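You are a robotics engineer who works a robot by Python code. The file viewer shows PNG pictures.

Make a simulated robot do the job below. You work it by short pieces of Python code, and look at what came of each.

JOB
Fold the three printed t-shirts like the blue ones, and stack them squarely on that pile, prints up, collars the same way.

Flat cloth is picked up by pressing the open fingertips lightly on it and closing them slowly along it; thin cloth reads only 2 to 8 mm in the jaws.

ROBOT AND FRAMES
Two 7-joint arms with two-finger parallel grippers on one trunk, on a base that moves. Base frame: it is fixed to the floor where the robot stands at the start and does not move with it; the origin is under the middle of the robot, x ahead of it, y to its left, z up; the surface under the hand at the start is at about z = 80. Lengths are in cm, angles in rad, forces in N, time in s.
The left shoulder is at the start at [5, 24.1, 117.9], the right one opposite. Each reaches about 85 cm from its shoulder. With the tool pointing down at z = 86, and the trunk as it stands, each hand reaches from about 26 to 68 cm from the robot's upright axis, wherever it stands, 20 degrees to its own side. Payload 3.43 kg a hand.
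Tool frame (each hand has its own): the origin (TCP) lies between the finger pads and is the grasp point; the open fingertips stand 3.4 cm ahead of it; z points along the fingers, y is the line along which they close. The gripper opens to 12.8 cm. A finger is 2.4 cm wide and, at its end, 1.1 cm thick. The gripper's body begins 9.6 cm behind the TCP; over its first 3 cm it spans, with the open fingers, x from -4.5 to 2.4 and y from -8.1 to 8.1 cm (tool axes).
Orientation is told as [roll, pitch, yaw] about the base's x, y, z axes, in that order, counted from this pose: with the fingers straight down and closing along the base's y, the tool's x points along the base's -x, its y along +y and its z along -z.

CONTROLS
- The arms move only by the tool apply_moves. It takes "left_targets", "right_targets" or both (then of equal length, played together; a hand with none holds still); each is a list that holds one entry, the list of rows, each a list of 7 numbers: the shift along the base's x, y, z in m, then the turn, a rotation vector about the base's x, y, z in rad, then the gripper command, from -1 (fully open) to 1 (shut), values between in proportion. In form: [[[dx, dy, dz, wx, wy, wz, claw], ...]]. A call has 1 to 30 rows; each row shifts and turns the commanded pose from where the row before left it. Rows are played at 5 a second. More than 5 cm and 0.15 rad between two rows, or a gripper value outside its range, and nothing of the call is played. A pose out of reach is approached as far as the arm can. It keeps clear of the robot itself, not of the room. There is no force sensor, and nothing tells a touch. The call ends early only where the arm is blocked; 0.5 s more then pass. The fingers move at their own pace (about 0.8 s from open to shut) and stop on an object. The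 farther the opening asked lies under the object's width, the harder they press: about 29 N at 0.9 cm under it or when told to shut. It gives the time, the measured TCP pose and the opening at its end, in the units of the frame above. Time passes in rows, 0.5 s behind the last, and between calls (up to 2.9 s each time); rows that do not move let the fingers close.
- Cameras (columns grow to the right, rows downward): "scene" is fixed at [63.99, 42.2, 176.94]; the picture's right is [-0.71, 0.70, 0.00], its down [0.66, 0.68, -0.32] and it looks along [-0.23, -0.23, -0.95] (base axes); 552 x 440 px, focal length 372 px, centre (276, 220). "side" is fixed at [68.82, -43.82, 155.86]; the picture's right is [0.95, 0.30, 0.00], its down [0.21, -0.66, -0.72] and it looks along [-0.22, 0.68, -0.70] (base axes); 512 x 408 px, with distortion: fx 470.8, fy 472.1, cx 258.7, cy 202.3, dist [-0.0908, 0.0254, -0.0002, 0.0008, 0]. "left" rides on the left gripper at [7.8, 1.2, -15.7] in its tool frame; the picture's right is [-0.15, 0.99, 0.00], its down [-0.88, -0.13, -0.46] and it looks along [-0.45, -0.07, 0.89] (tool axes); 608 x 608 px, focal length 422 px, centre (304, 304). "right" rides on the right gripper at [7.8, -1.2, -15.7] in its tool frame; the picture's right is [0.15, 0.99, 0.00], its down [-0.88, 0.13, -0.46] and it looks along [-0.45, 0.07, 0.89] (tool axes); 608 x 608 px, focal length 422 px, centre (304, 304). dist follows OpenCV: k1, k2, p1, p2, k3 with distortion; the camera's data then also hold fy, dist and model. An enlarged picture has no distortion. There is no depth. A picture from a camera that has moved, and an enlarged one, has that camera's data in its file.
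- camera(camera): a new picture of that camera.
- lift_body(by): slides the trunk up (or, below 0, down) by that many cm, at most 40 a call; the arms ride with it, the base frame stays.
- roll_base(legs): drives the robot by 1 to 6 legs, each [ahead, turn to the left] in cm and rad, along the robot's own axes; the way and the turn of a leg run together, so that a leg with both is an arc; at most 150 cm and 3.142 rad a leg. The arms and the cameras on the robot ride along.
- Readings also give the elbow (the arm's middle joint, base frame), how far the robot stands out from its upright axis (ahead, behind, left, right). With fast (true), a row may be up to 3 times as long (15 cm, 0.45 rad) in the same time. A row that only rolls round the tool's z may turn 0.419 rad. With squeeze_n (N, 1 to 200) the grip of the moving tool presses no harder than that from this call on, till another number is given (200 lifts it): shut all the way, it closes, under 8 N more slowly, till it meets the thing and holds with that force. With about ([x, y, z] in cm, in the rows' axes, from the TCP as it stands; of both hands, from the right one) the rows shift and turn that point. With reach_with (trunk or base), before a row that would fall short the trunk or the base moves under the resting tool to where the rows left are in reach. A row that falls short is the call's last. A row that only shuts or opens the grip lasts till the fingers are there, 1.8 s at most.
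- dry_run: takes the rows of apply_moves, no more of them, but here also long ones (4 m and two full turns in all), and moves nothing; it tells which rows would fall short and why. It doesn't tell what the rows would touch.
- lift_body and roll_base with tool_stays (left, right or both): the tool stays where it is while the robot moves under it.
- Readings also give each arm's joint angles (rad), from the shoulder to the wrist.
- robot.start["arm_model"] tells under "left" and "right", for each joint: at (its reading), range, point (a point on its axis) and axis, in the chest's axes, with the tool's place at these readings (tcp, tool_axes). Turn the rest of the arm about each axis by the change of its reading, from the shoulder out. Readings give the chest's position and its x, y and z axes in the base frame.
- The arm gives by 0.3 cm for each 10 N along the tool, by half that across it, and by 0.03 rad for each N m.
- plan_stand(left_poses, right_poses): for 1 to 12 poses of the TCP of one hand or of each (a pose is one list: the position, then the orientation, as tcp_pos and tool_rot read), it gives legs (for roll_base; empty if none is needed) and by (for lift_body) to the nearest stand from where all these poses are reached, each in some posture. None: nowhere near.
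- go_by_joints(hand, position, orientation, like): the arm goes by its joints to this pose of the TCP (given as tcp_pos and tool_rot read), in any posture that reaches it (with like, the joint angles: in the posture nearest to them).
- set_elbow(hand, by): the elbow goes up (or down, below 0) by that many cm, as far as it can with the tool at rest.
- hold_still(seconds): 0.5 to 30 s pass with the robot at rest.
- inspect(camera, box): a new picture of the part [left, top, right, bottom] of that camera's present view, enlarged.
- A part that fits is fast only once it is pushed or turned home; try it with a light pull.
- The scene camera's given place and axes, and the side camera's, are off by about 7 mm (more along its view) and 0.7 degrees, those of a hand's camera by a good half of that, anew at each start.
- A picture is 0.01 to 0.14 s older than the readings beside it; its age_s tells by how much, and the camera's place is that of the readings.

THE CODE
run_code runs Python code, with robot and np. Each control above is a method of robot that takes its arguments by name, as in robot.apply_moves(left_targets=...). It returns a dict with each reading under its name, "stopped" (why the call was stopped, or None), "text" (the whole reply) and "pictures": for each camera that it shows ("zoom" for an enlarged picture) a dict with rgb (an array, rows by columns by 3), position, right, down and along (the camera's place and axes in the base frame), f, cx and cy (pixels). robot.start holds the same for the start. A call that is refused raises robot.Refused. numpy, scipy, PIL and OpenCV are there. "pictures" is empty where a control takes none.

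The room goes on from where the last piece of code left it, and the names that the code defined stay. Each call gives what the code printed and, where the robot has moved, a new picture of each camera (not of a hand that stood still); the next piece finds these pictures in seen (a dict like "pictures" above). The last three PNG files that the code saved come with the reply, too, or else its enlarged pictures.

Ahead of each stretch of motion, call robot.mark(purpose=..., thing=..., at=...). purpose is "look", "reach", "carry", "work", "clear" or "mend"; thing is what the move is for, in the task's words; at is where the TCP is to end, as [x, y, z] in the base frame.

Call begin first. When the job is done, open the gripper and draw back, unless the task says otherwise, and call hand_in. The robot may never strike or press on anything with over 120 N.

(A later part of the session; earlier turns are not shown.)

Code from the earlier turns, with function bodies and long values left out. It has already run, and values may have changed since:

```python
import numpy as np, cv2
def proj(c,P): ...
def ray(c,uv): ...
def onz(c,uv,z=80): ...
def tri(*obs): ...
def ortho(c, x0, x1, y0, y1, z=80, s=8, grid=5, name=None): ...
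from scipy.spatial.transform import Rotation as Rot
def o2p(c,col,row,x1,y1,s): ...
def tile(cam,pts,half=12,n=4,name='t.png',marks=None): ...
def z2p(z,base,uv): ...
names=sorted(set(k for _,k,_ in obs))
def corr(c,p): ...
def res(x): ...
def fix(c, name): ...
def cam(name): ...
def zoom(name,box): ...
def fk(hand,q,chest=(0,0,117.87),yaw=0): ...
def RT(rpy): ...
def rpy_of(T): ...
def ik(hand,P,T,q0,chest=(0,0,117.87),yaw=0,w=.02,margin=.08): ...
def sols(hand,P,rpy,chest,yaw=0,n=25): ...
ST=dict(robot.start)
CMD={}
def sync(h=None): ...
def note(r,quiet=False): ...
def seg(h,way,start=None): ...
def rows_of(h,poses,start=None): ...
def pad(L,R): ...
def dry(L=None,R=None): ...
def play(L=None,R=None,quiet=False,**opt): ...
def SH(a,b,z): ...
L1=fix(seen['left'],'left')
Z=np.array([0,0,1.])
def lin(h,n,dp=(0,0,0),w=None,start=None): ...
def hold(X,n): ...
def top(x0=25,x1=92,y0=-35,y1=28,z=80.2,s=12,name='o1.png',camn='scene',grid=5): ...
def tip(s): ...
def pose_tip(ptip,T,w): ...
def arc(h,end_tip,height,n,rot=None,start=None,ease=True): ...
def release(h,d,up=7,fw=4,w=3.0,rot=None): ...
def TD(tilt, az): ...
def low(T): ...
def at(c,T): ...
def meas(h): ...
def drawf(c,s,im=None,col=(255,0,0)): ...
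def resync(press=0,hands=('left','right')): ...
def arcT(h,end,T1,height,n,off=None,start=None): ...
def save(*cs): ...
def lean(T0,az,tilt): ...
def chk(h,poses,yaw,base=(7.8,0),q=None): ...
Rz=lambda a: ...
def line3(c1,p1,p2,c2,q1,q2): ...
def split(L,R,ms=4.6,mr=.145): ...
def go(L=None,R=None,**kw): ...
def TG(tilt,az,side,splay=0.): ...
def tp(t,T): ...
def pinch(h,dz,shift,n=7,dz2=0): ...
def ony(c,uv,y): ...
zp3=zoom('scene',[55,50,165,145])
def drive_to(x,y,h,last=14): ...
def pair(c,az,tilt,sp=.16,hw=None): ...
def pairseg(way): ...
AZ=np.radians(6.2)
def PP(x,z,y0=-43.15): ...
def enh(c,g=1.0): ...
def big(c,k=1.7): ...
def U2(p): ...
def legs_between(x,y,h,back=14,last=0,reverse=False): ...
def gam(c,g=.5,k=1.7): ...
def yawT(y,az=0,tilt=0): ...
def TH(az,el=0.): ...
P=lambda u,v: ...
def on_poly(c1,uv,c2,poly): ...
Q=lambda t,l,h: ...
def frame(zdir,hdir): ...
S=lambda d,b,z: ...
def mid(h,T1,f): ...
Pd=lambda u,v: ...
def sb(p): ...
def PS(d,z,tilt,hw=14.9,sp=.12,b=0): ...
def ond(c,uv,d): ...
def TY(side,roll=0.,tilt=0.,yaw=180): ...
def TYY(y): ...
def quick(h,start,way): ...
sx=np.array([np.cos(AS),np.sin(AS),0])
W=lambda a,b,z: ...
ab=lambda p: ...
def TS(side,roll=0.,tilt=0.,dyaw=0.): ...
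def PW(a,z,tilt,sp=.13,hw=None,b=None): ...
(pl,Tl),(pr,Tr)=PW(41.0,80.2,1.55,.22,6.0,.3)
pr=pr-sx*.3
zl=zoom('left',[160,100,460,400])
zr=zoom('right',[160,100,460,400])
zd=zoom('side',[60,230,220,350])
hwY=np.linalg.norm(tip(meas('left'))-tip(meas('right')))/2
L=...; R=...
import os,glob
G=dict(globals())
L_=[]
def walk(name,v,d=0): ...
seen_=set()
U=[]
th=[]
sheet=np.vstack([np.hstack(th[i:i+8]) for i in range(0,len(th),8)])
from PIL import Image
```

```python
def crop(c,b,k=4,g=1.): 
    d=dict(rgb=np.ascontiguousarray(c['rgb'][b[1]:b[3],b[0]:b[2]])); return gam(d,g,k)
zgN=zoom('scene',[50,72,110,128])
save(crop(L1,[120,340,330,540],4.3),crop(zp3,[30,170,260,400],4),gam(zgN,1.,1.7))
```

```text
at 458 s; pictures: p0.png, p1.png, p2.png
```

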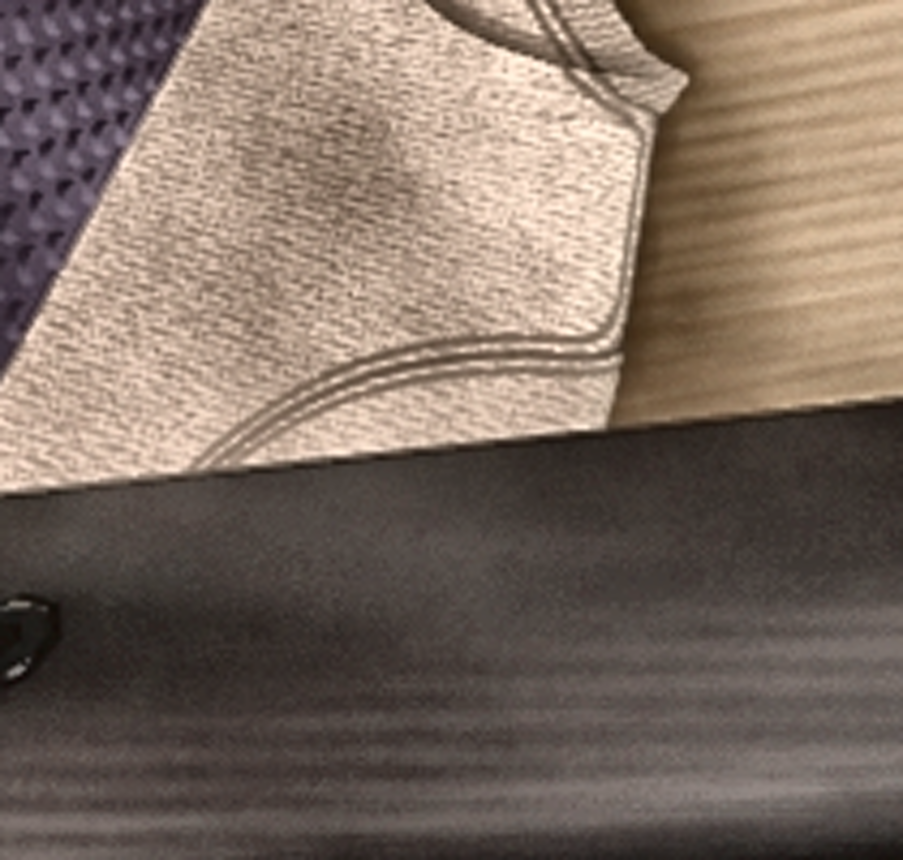

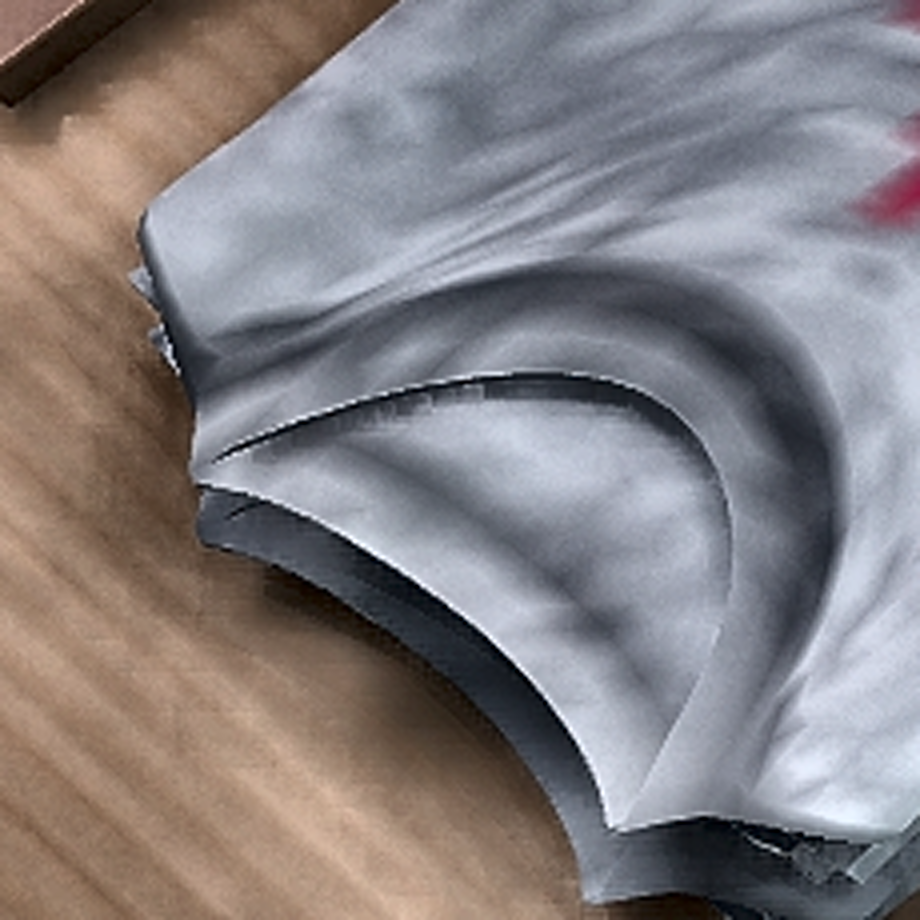

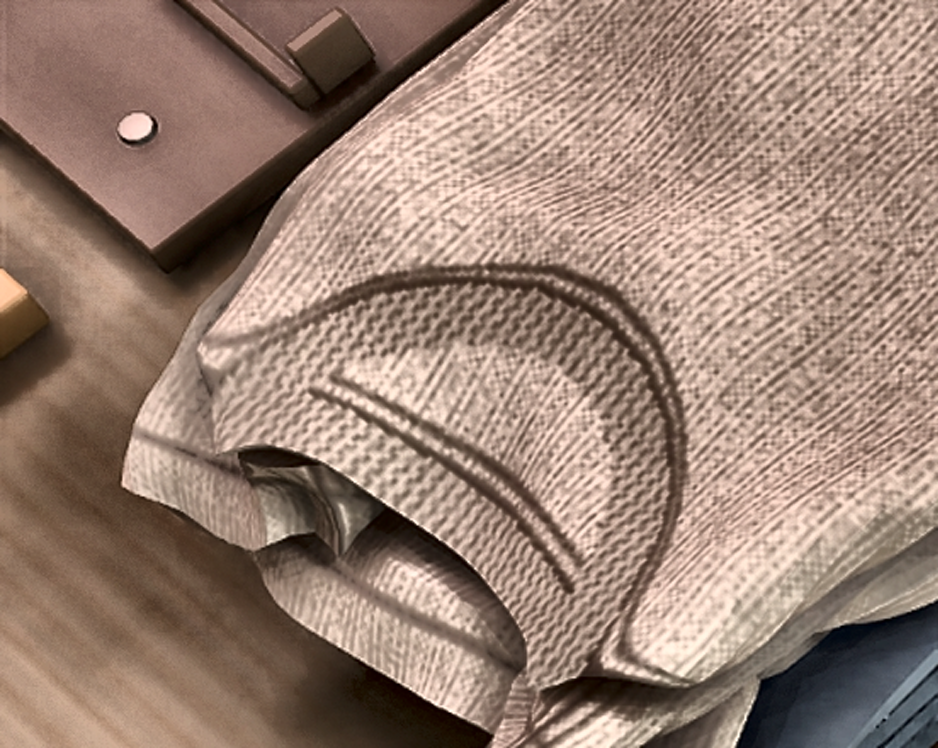

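```python
def lowc(rgb,k=3,s=2.0,gain=6):
    lab=cv2.cvtColor(np.ascontiguousarray(rgb),cv2.COLOR_RGB2LAB).astype(np.float32)
    b=cv2.GaussianBlur(lab,(0,0),s); m=np.median(b.reshape(-1,3),0)
    o=np.stack([128+(b[...,0]-m[0])*3,128+(b[...,1]-m[1])*gain,128+(b[...,2]-m[2])*gain],-1).clip(0,255).astype(np.uint8)
    return cv2.resize(cv2.cvtColor(o,cv2.COLOR_LAB2RGB),None,fx=k,fy=k,interpolation=cv2.INTER_CUBIC)
vv=[c_ for n_,c_ in U if n_=='v'][0]
zgT=zoom('scene',[50,50,155,140])
a=lowc(vv['rgb'][240:408,150:420],3,1.5); b=lowc(zgT['rgb'][60:380,100:460],2,4)
save(a,b,crop(L1,[180,290,330,440],6))
```

```text
at 458 s; pictures: p0.png, p1.png, p2.png
```

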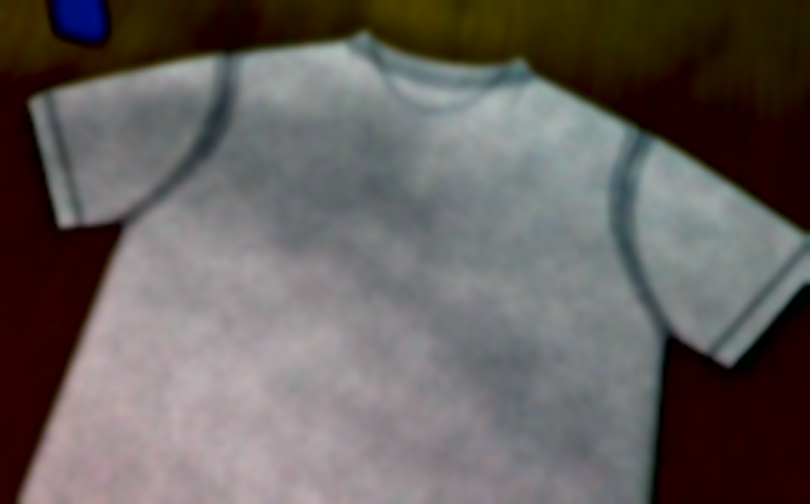

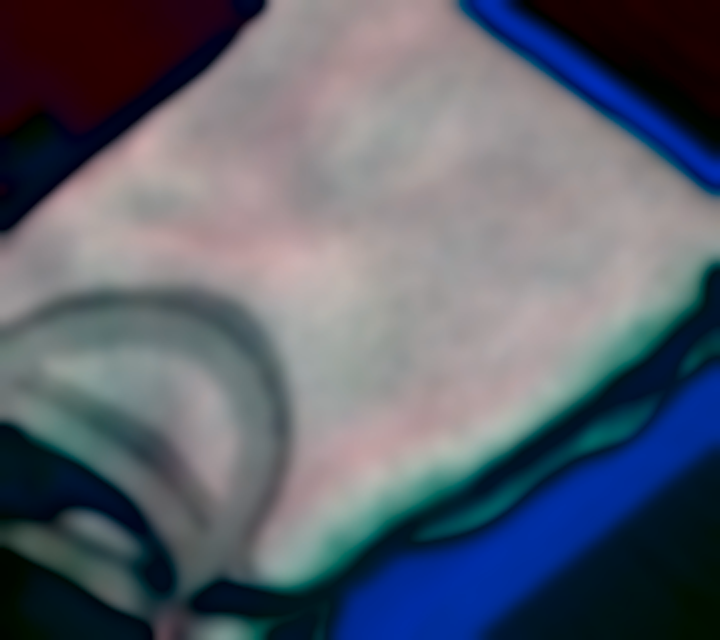

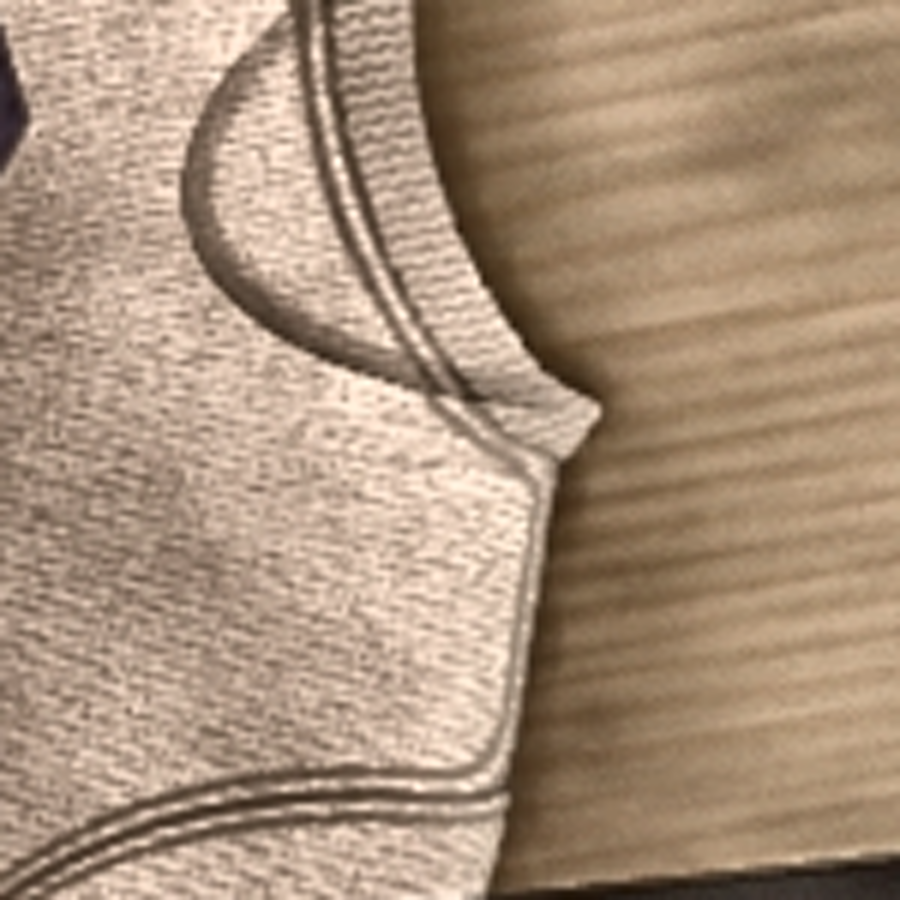

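```python
def xform(X,bnew):
    bx,by,bh=ST['robot x, y, heading']; Rm=Rz(bh-bnew[2])
    return [dict(p=Rm@(s['p']-[bnew[0],bnew[1],0])+[bx,by,0],T=Rm@s['T'],w=s['w']) for s in X]
def rows_from(prev,X):
    rows=[]
    for x in X:
        rows.append(list((x['p']-prev['p'])/100)+list(Rot.from_matrix(x['T']@prev['T'].T).as_rotvec())+[1]); prev=x
    return rows
def test_at(bnew,pairs,n=300):
    kw={}
    for i,h in enumerate(('left','right')):
        X=xform([dict(p=pp[i][0],T=pp[i][1],w=0) for pp in pairs],bnew); kw[h+'_targets']=[rows_from(meas(h),X)]
    return robot.dry_run(**kw)['text'][:n]
def park(b): return [PS(15,104,.3,hwY,.16,b),PS(14,98.5,.35,hwY,.16,b),PS(8.5,94,.75,hwY,.2,b),PS(2,87.5,1.2,hwY,.22,b),PS(-1.8,81.5,1.5,hwY,.22,b),PS(-7.5,80.2,1.55,hwY,.22,b)]
for bn,b in [((-23.5,-.35,.45),28),((-20,1,.45),28),((-20,1,.3),28),((-20,6,.3),29),((-21,10,.3),31),((-22,14,.2),33)]:
    print(bn,b,test_at(bn,park(b)))
```

```text
(-23.5, -0.35, 0.45) 28 left hand would fall short: row 1, 2 (row 1: the arm is stretched; short by 2.3 cm and 0.035 rad; another posture of the arm reaches the last pose; with reach_with the robot looks for a place from which the rows are in reach)
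(-20, 1, 0.45) 28 every row is in reach
(-20, 1, 0.3) 28 right hand would fall short: row 5 (row 5: the arm would meet the robot's body; short by 0.6 cm and 0.017 rad; the last pose is in reach with the trunk moved by -5.0 cm; with reach_with the robot looks for a place from which the rows are in reach)
(-20, 6, 0.3) 29 right hand would fall short: row 6 (row 6: the arm would meet the robot's body; short by 0.8 cm and 0.0 rad; no clear posture reaches the last pose from here; it does with the base -10.0 cm ahead and 0.0 to the left; it does with the tool turned by [-0.017, 0.192, -0.192] rad about the base axes; wi
(-21, 10, 0.3) 31 right hand would fall short: row 6 (row 6: the arm would meet the robot's body; short by 0.6 cm and 0.0 rad; no clear posture reaches the last pose from here; it does with the base -10.0 cm ahead and 0.0 to the left; it does with the tool turned by [0.0, -0.262, 0.0] rad about the base axes; with re
(-22, 14, 0.2) 33 right hand would fall short: row 6 (row 6: the arm would meet the robot's body; short by 0.7 cm and 0.0 rad; no clear posture reaches the last pose from here; it does with the base -10.0 cm ahead and 0.0 to the left; it does with the tool turned by [-0.017, 0.175, 0.192] rad about the base axes; wit
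at 458 s; pictures: scene, side
```

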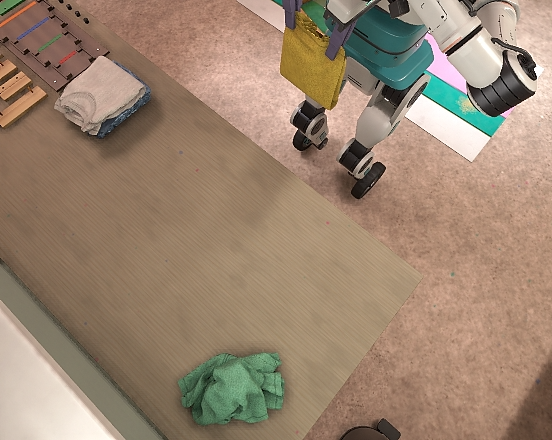

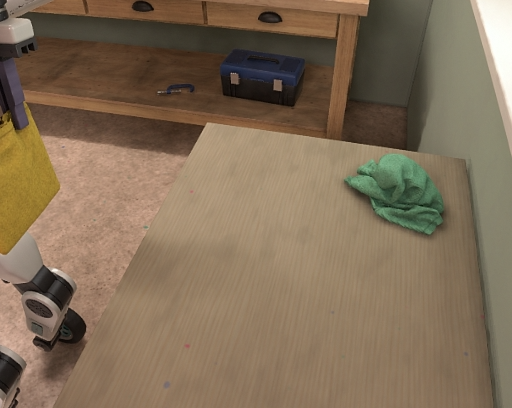

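```python
robot.mark(purpose='mend',thing='folded yellow t-shirt (park it while the grey one is refolded)',at=list(park(28)[4][0][0].round(1)))
r=robot.roll_base(legs=[[3.7,.42]]); note(r)
resync(); CMD['left']['w']=0; CMD['right']['w']=0
pk=park(28)
L,R=pairseg([(11,pk[0],0),(3,pk[1],0),(5,pk[2],0),(5,pk[3],0),(5,pk[4],0)])
r=go(L,R)
top(12,62,5,55,82,18,'o1.png'); save(big(cam('side')))
```

```text
t 460.0 stop None base [-19.65, 0.55, 0.453] chest [-19.63, 0.53, 117.62]
  left [7.02, 20.91, 112.94] [0.05, -0.158, -1.12] open 0.56 | cmd [  9.4    7.31 113.35] q [ 1.85  0.54 -1.2   2.03  1.98 -1.74  0.03]
  right [12.86, 9.2, 113.3] [-0.051, -0.16, 2.043] open 0.61 | cmd [  9.86  -5.73 113.35] q [ 2.01  0.58 -1.37  2.03  2.06 -1.62 -0.04]
left n 32 max step 4.28 0.09
right n 32 max step 3.68 0.09
every row is in reach
t 470.0 stop None base [-19.65, 0.56, 0.455] chest [-19.62, 0.68, 117.48]
  left [18.23, 36.35, 81.89] [1.501, -0.019, -1.719] open 0.57 | cmd [18.21 36.26 81.73] q [-0.12  0.58 -0.41  1.73 -0.48  0.21 -0.63]
  right [19.02, 22.87, 81.68] [-1.502, -0.015, 1.867] open 0.61 | cmd [19.2  22.85 81.73] q [ 0.34  0.01 -1.44  1.42 -1.16 -1.55  0.12]
at 470 s; pictures: scene, right, left, side, o1.png, p0.png
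```

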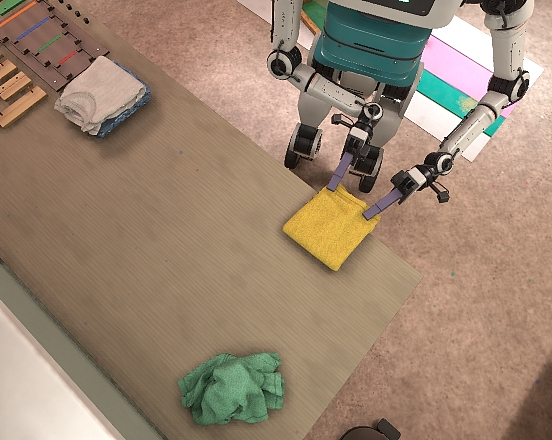

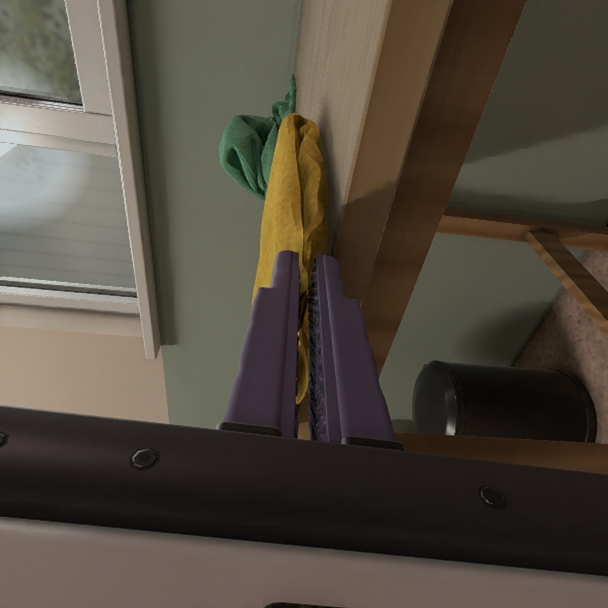

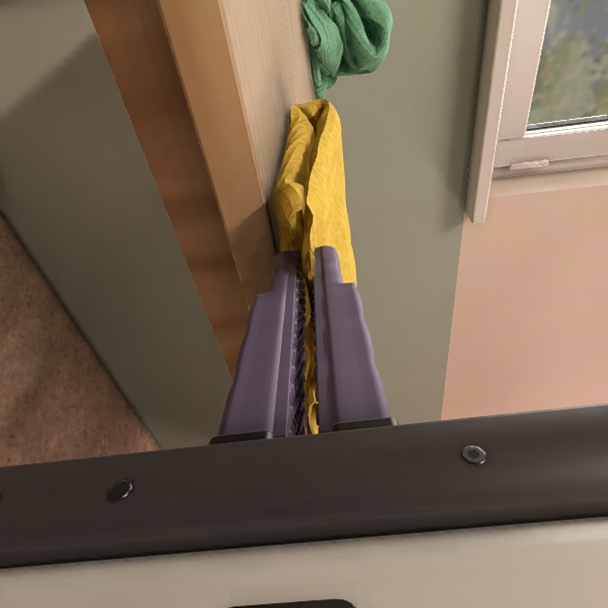

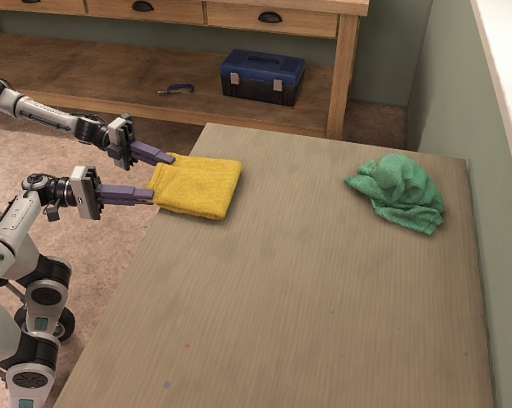

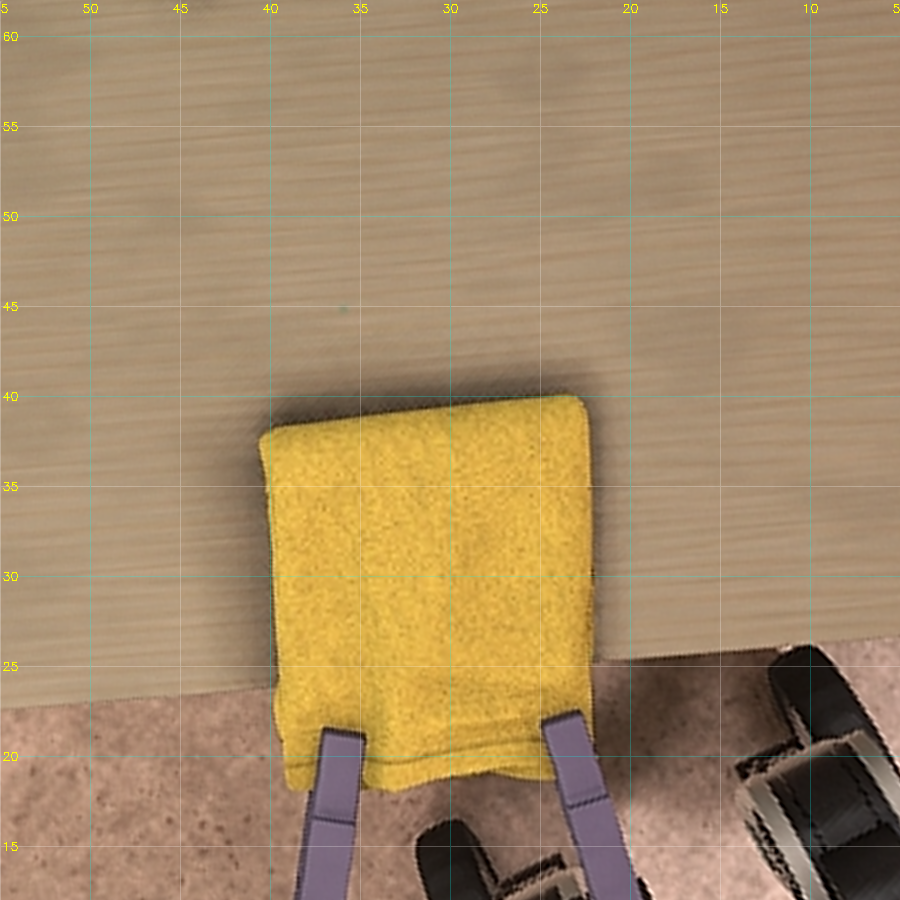

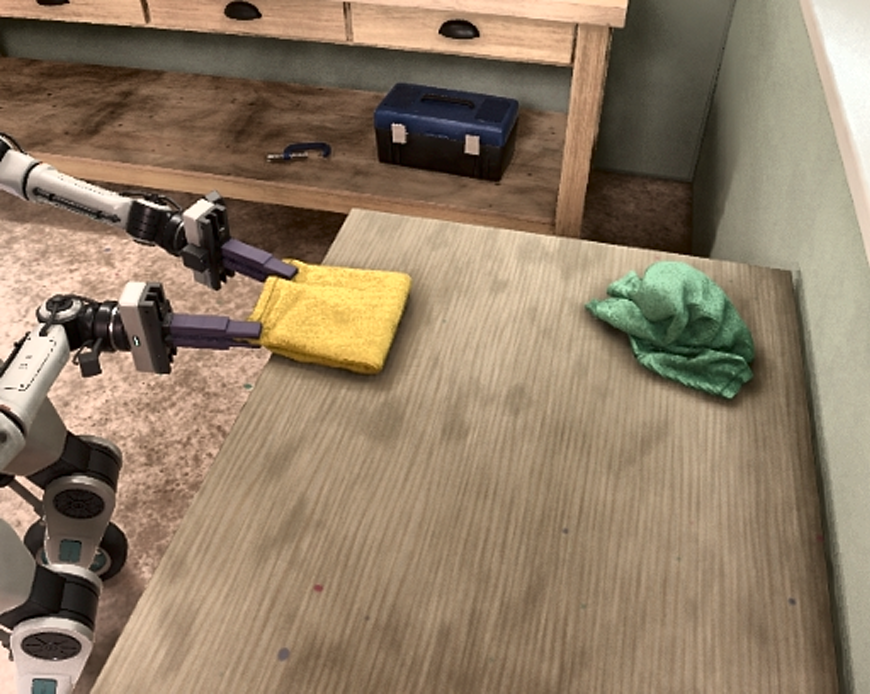

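```python
resync(); CMD['left']['w']=0; CMD['right']['w']=0
bx,by,bh=ST['robot x, y, heading']
def RB(x,y,z): return np.array([bx,by,0])+Rz(bh)@np.array([x,y,z])
L,R=pairseg([(3,PS(-1.8,81.0,1.5,hwY,.22,28),4.5),(4,PS(-7.5,81.0,1.5,hwY,.22,28),5.0)])
Tl=TG(.3,bh,1,.3); Tr=TG(.1,bh,-1,0.)
L+=seg('left',[(4,tp(tip(L[-1])+[1,1,7],TG(1.15,.15,1,.25)),TG(1.15,.15,1,.25),5),(9,tp(RB(42,22,102),Tl),Tl,5)],start=L[-1])
R+=seg('right',[(4,tp(tip(R[-1])+[0,-2,7],TG(1.15,.15,-1,.2)),TG(1.15,.15,-1,.2),4),(9,tp(RB(44,-22,100),Tr),Tr,3.5)],start=R[-1])
robot.mark(purpose='clear',thing='folded yellow t-shirt',at=list(L[-1]['p'].round(1)))
r=go(L,R)
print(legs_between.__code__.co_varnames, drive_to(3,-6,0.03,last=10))
```

```text
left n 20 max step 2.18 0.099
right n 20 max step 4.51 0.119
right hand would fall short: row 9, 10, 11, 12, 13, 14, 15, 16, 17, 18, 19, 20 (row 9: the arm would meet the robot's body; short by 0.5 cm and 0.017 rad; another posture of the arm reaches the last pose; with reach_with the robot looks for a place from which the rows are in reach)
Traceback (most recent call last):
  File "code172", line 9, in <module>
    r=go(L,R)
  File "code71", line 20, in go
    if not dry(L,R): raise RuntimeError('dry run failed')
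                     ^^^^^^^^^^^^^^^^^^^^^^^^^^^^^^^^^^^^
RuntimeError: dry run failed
at 470 s; pictures: scene, side
```

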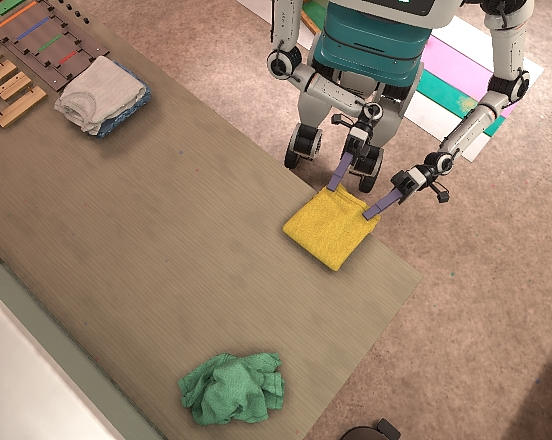

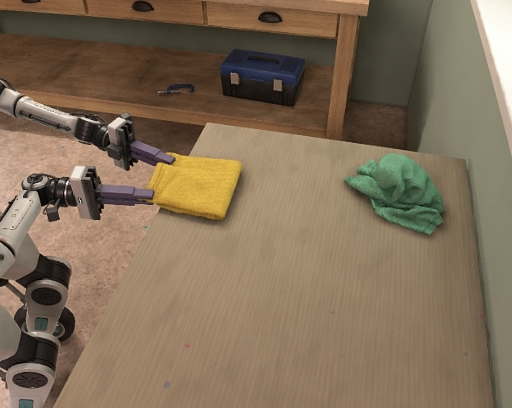

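```python
L,R=pairseg([(3,PS(-1.8,81.0,1.5,hwY,.22,28),4.5)])
L+=seg('left',[(4,tp(tip(L[-1])+[-5.7,.3,0],L[-1]['T']),None,5),(4,tp(tip(L[-1])+[-5,2,7],TG(1.15,.15,1,.25)),TG(1.15,.15,1,.25),5),(9,tp(RB(42,22,102),Tl),Tl,5)],start=L[-1])
Ta=TG(1.45,.2,-1,.22); Tb_=TG(1.1,.35,-1,.2)
R+=seg('right',[(4,tp(tip(R[-1])+[-3,-5,0],Ta),Ta,4.5),(4,tp(tip(R[-1])+[-1,-11,7],Tb_),Tb_,4),(9,tp(RB(44,-22,100),Tr),Tr,3.5)],start=R[-1])
r=go(L,R)
print(drive_to(3,-6,0.03,last=10))
```

```text
left n 20 max step 2.73 0.099
right n 20 max step 3.21 0.112
right hand would fall short: row 9, 10, 11, 12, 13, 14, 15, 16, 17, 18 (row 9: the arm would meet the robot's body; short by 0.7 cm and 0.017 rad; another posture of the arm reaches the last pose; with reach_with the robot looks for a place from which the rows are in reach)
Traceback (most recent call last):
  File "code173", line 5, in <module>
    r=go(L,R)
  File "code71", line 20, in go
    if not dry(L,R): raise RuntimeError('dry run failed')
                     ^^^^^^^^^^^^^^^^^^^^^^^^^^^^^^^^^^^^
RuntimeError: dry run failed
at 470 s; pictures: scene, side
```

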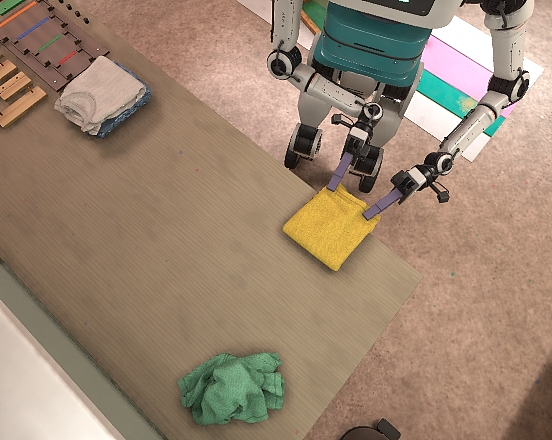

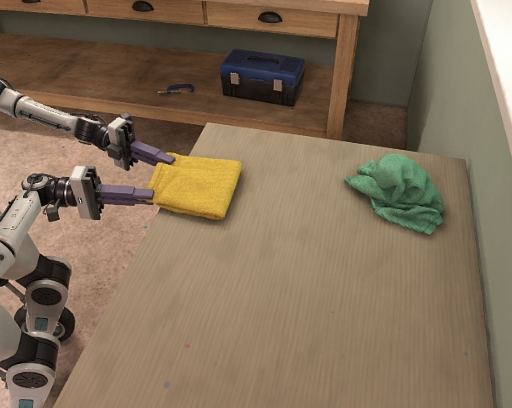

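```python
L0,R0=pairseg([(3,PS(-1.8,81.0,1.5,hwY,.22,28),4.5)])
t0=tip(R0[-1]); best=None
for (d1,T1,d2,T2) in [([-1,-6,0],TG(1.45,.35,-1,.22),[3,-14,8],TG(1.1,.6,-1,.2)),([-1,-6,0],TG(1.45,.45,-1,.22),[5,-16,6],TG(1.2,.7,-1,.2)),([0,-6,1],TG(1.45,.3,-1,.22),[6,-12,8],TG(1.1,.45,-1,.2))]:
    R=R0+seg('right',[(4,tp(t0+d1,T1),T1,4.5),(5,tp(t0+d2,T2),T2,4),(9,tp(RB(48,-22,100),Tr),Tr,3.5)],start=R0[-1])
    if dry(*split(L,R)): best=R; break
```

```text
Traceback (most recent call last):
  File "code174", line 3, in <module>
    for (d1,T1,d2,T2) in [([-1,-6,0],TG(1.45,.35,-1,.22),[3,-14,8],TG(1.1,.6,-1,.2)),([-1,-6,0],TG(1.45,.45,-1,.22),[5,-16,6],TG(1.2,.7,-1,.2)),([0,-6,1],TG(1.45,.3,-1,.22),[6,-12,8],TG(1.1,.45,-1,.2))]:
                                     ~~^^^^^^^^^^^^^^^^^
  File "code79", line 4, in TG
    T=RT([0,0,-side*np.pi/2]); T=Rot.from_euler('x',-side*splay).as_matrix()@T
  File "code11", line 3, in RT
    def RT(rpy): return Rot.from_euler('xyz',rpy).as_matrix()@R0
                        ~~~~~~~~~~~~~~~~~~~~~~~~~~~~~~~~~~~~~^~~
TypeError: unsupported operand type(s) for *: 'float' and 'dict'
at 470 s; pictures: none, as the robot has not moved
```

```python
R0=np.diag([-1.,1,-1])
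import types,builtins
used=set()
for n_,f in list(globals().items()):
    if isinstance(f,types.FunctionType) and f.__globals__ is globals():
        def names(co):
            s=set(co.co_names)
            for c_ in co.co_consts:
                if isinstance(c_,types.CodeType): s|=names(c_)
            return s
        used|={(x) for x in names(f.__code__) if x in globals() and not isinstance(globals()[x],(types.FunctionType,types.ModuleType,type))}
print({x:type(globals()[x]).__name__ for x in used})
print(rpy_of(meas('right')['T']),ST['right_tool_rot'])
La,Ra=pairseg([(3,PS(-1.8,81.0,1.5,hwY,.22,28),4.5)])
t0=tip(Ra[-1]); best=None
for (d1,T1,d2,T2) in [([-1,-6,0],TG(1.45,.35,-1,.22),[3,-14,8],TG(1.1,.6,-1,.2)),([-1,-6,0],TG(1.45,.45,-1,.22),[5,-16,6],TG(1.2,.7,-1,.2)),([0,-6,1],TG(1.45,.3,-1,.22),[6,-12,8],TG(1.1,.45,-1,.2))]:
    R=Ra+seg('right',[(4,tp(t0+d1,T1),T1,4.5),(5,tp(t0+d2,T2),T2,4),(9,tp(RB(48,-22,100),Tr),Tr,3.5)],start=Ra[-1])
    if dry(*split(L,R)): best=R; print(d1,d2); break
```

```text
{'known': 'list', 'CP': 'dict', 'et': 'ndarray', 'S0': 'dict', 'E0': 'ndarray', 'ST': 'dict', 'eh': 'ndarray', 'AS': 'float64', 'T': 'ndarray', 'bx': 'float', 'bh': 'float', 'A0': 'ndarray', 'by': 'float', 'x': 'ndarray', 'AZT': 'float64', 'Z': 'ndarray', 'half': 'float64', 'H0': 'ndarray', 'k': 'float', 'R0': 'ndarray', 'obs': 'list', 'nn': 'ndarray', 'ax': 'ndarray', 'robot': 'Robot', 'cams': 'list', 'e2': 'ndarray', 'M': 'ndarray', 'HW': 'float', 'BC': 'float', 'AZ': 'float64', 'sn': 'ndarray', 'AM': 'dict', 'ang': 'float64', 'hwY': 'float64', 'L_': 'list', 'rng': 'Generator', 'CMD': 'dict', 'LIM': 'ndarray', 'sx': 'ndarray'}
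[-1.5  -0.01  1.87] [-1.502, -0.015, 1.867]
left n 21 max step 2.73 0.099
right n 21 max step 3.17 0.116
right hand would fall short: row 14 (row 14: joint 4 at its end (1 is at the shoulder); short by 2.2 cm and 0.122 rad; another posture of the arm reaches the last pose; with reach_with the robot looks for a place from which the rows are in reach)
left n 21 max step 2.73 0.099
right n 21 max step 3.42 0.13
every row is in reach
[-1, -6, 0] [5, -16, 6]
at 470 s; pictures: scene, side
```

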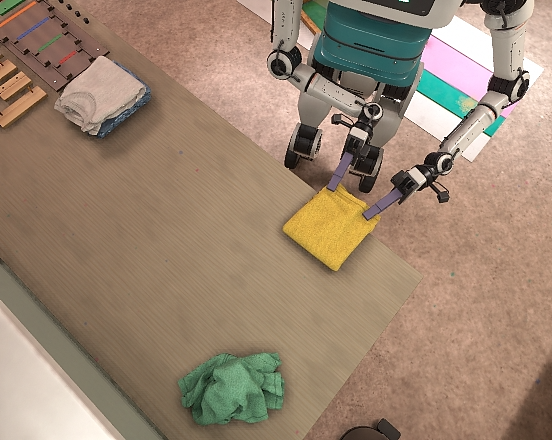

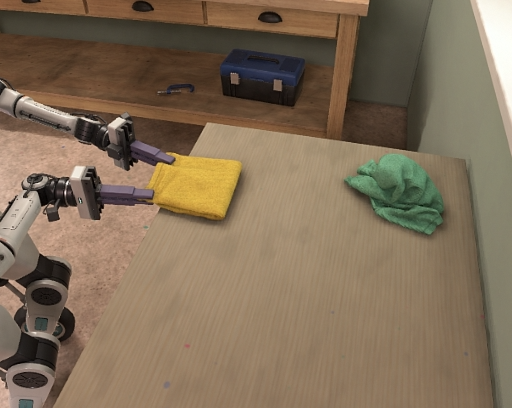

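```python
T1,T2=TG(1.45,.45,-1,.22),TG(1.2,.7,-1,.2)
R=Ra+seg('right',[(4,tp(t0+[-1.3,-6,.5],T1),T1,4.5),(5,tp(t0+[4,-16,8],T2),T2,4),(9,tp(RB(48,-22,100),Tr),Tr,3.5)],start=Ra[-1])
print([(sb(tip(s)).tolist()) for s in R[6:12]])
robot.mark(purpose='clear',thing='folded yellow t-shirt',at=list(L[-1]['p'].round(1)))
r=go(L,R)
print(drive_to(3,-6,0.03,last=10))
```

```text
[[-3.5, 16.1, 81.5], [-3.4, 14.0, 82.1], [-2.5, 11.5, 83.6], [-1.3, 9.1, 85.4], [-0.0, 7.0, 87.3], [1.0, 5.8, 89.0]]
left n 21 max step 2.73 0.099
right n 21 max step 3.52 0.13
every row is in reach
t 474.9 stop None base [-19.65, 0.56, 0.455] chest [-19.65, 0.62, 117.15]
  left [7.25, 39.17, 105.14] [0.313, -0.281, -1.207] open 5.02 | cmd [  7.11  39.26 105.1 ] q [ 1.21  1.14 -0.79  2.19  1.62 -1.61 -0.62]
  right [32.77, 1.64, 103.56] [-0.094, 0.002, 2.025] open 3.49 | cmd [ 32.83   1.74 103.38] q [ 1.58  0.79 -1.26  1.77  1.56 -1.82 -0.6 ]
[[0, -0.9517547172929506], [14.394281654124878, 0], [0, 0.5267547172929503], [10.0, 0]]
at 475 s; pictures: scene, right, left, side
```

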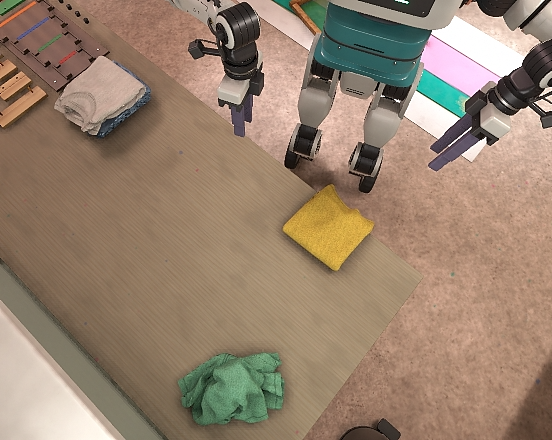

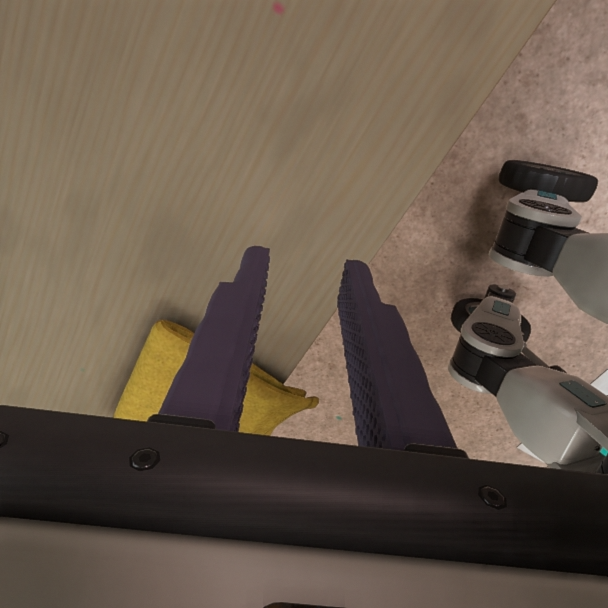

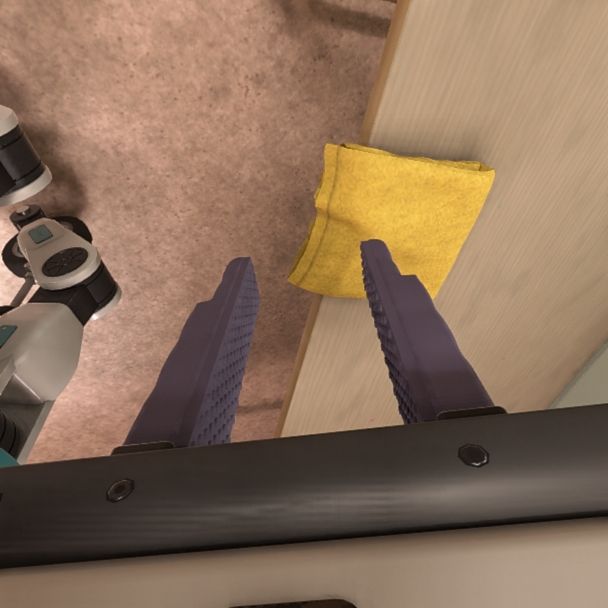

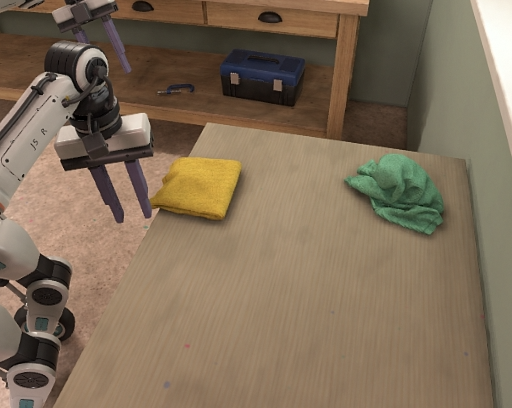

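```python
robot.mark(purpose='mend',thing='grey t-shirt on the pile (folded wrong side out)',at=[60,-42,98])
r=robot.roll_base(legs=[[0,-.955],[23.6,.53]]); note(r)
resync()
Tr=TG(0,AZ,-1,0.)
R=seg('right',[(8,tp([59,-41.5,94],Tr),Tr,3.5)])
r=go(None,R)
cr=cam('right'); zs=zoom('scene',[45,70,125,145]); save(big(cr),gam(zs,1.))
```

```text
t 479.5 stop None base [2.95, -4.68, 0.03] chest [3.18, -4.84, 117.22]
  left [43.6, 19.25, 105.04] [0.313, -0.283, -1.637] open 5.02 | cmd [  7.11  39.26 105.1 ] q [ 1.21  1.14 -0.79  2.19  1.62 -1.61 -0.62]
  right [51.29, -25.65, 103.68] [-0.1, 0.002, 1.597] open 3.49 | cmd [ 32.83   1.74 103.38] q [ 1.58  0.79 -1.26  1.78  1.55 -1.82 -0.6 ]
right n 8 max step 2.34 0.016
every row is in reach
t 481.5 stop None base [3.0, -4.69, 0.03] chest [3.3, -5.05, 118.14]
  left [43.63, 19.27, 105.04] [0.313, -0.282, -1.637] open 5.02 | cmd [ 43.6   19.25 105.04] q [ 1.19  1.16 -0.81  2.2   1.61 -1.58 -0.63]
  right [59.12, -41.55, 97.11] [0.006, -0.004, 1.681] open 3.49 | cmd [ 59.  -41.5  97.4] q [ 1.47  0.87 -1.31  1.24  1.45 -1.73 -1.3 ]
at 481 s; pictures: scene, right, left, side, p0.png, p1.png
```

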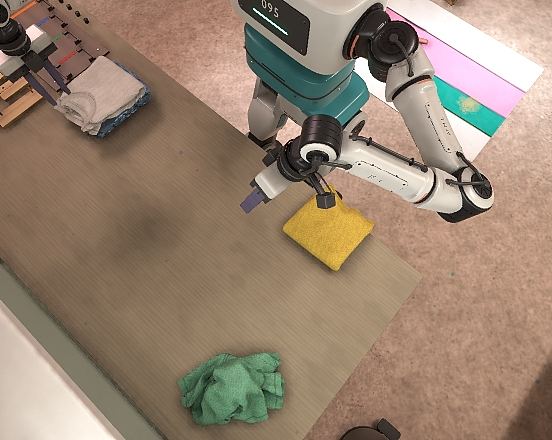

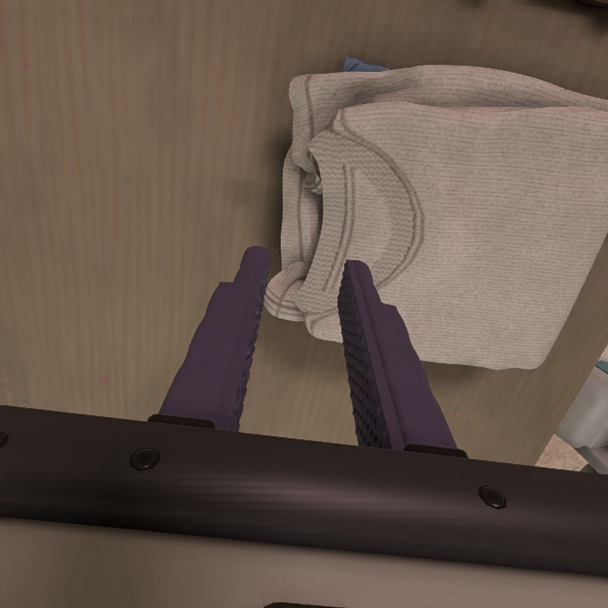

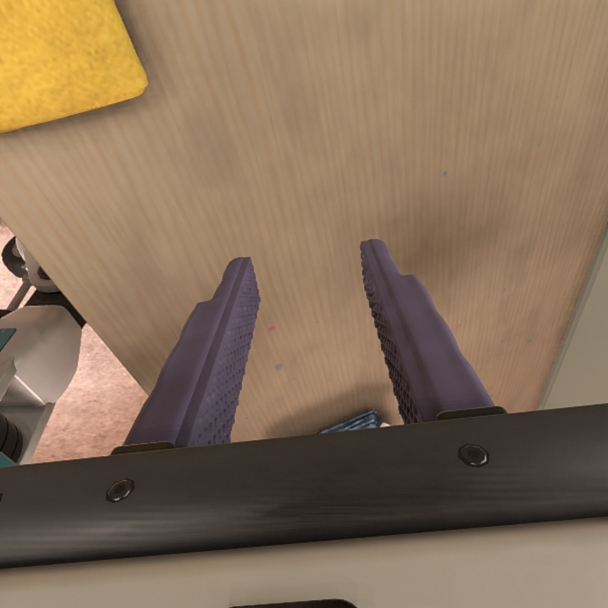

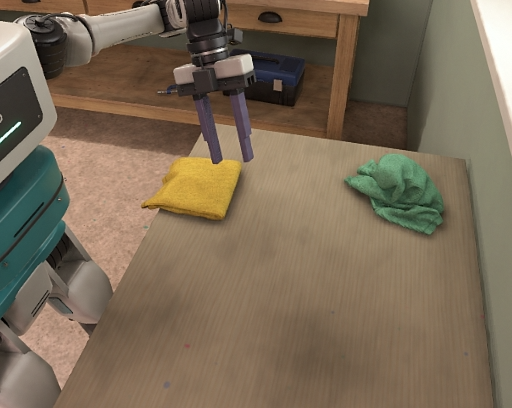

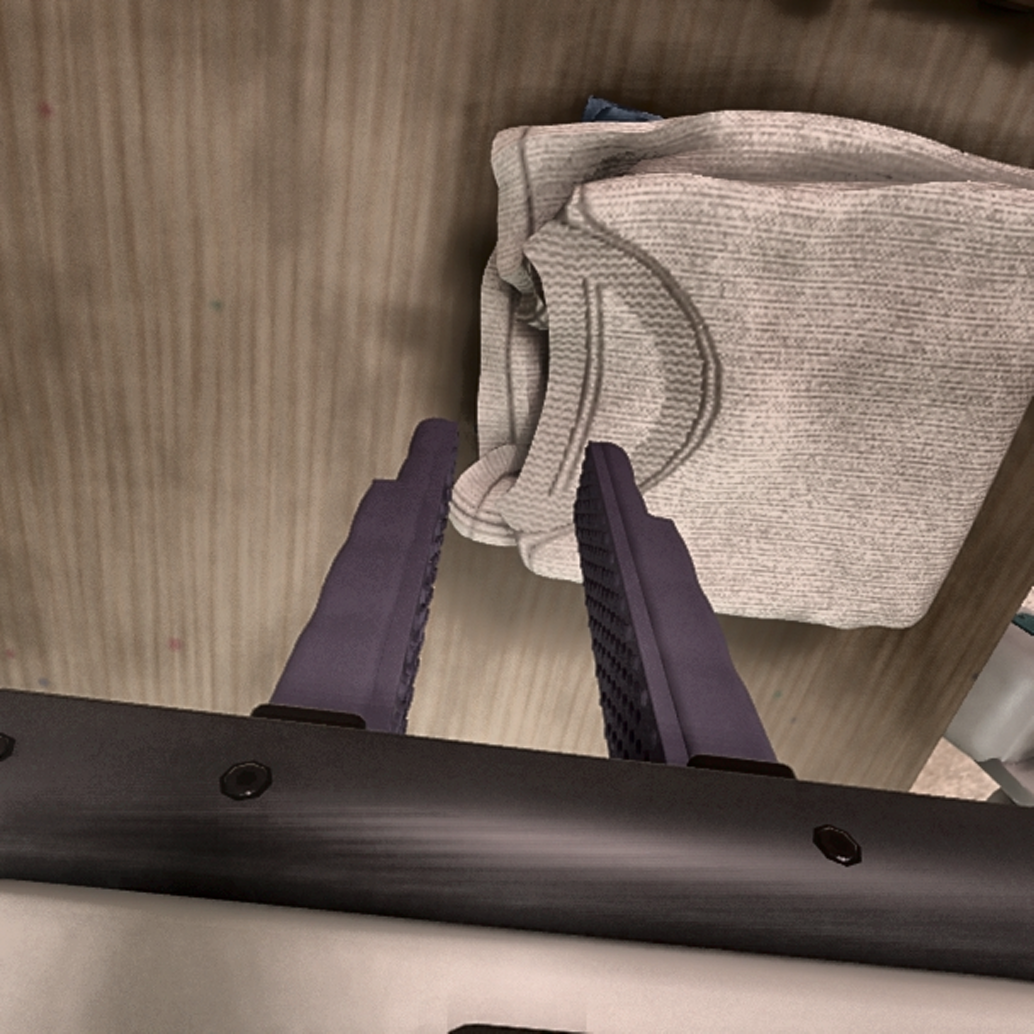

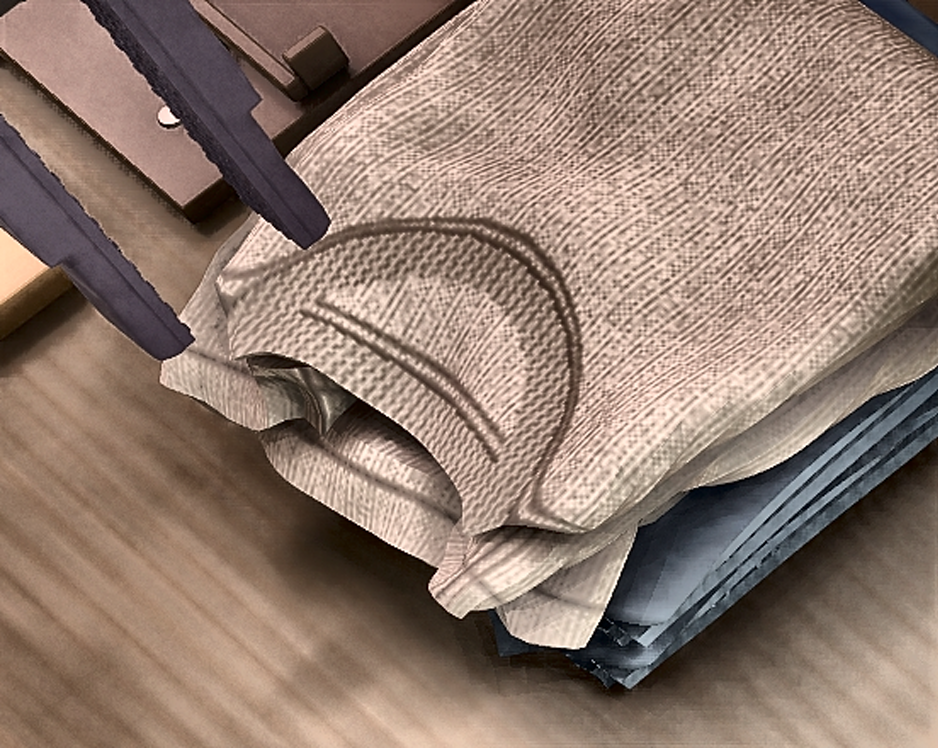

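```python
zr=zoom('right',[245,235,345,345]); zs=zoom('scene',[68,112,104,142])
save(gam(zr,.8,1.5),gam(zs,1.,1.7))
```

```text
at 481 s; pictures: p0.png, p1.png
```

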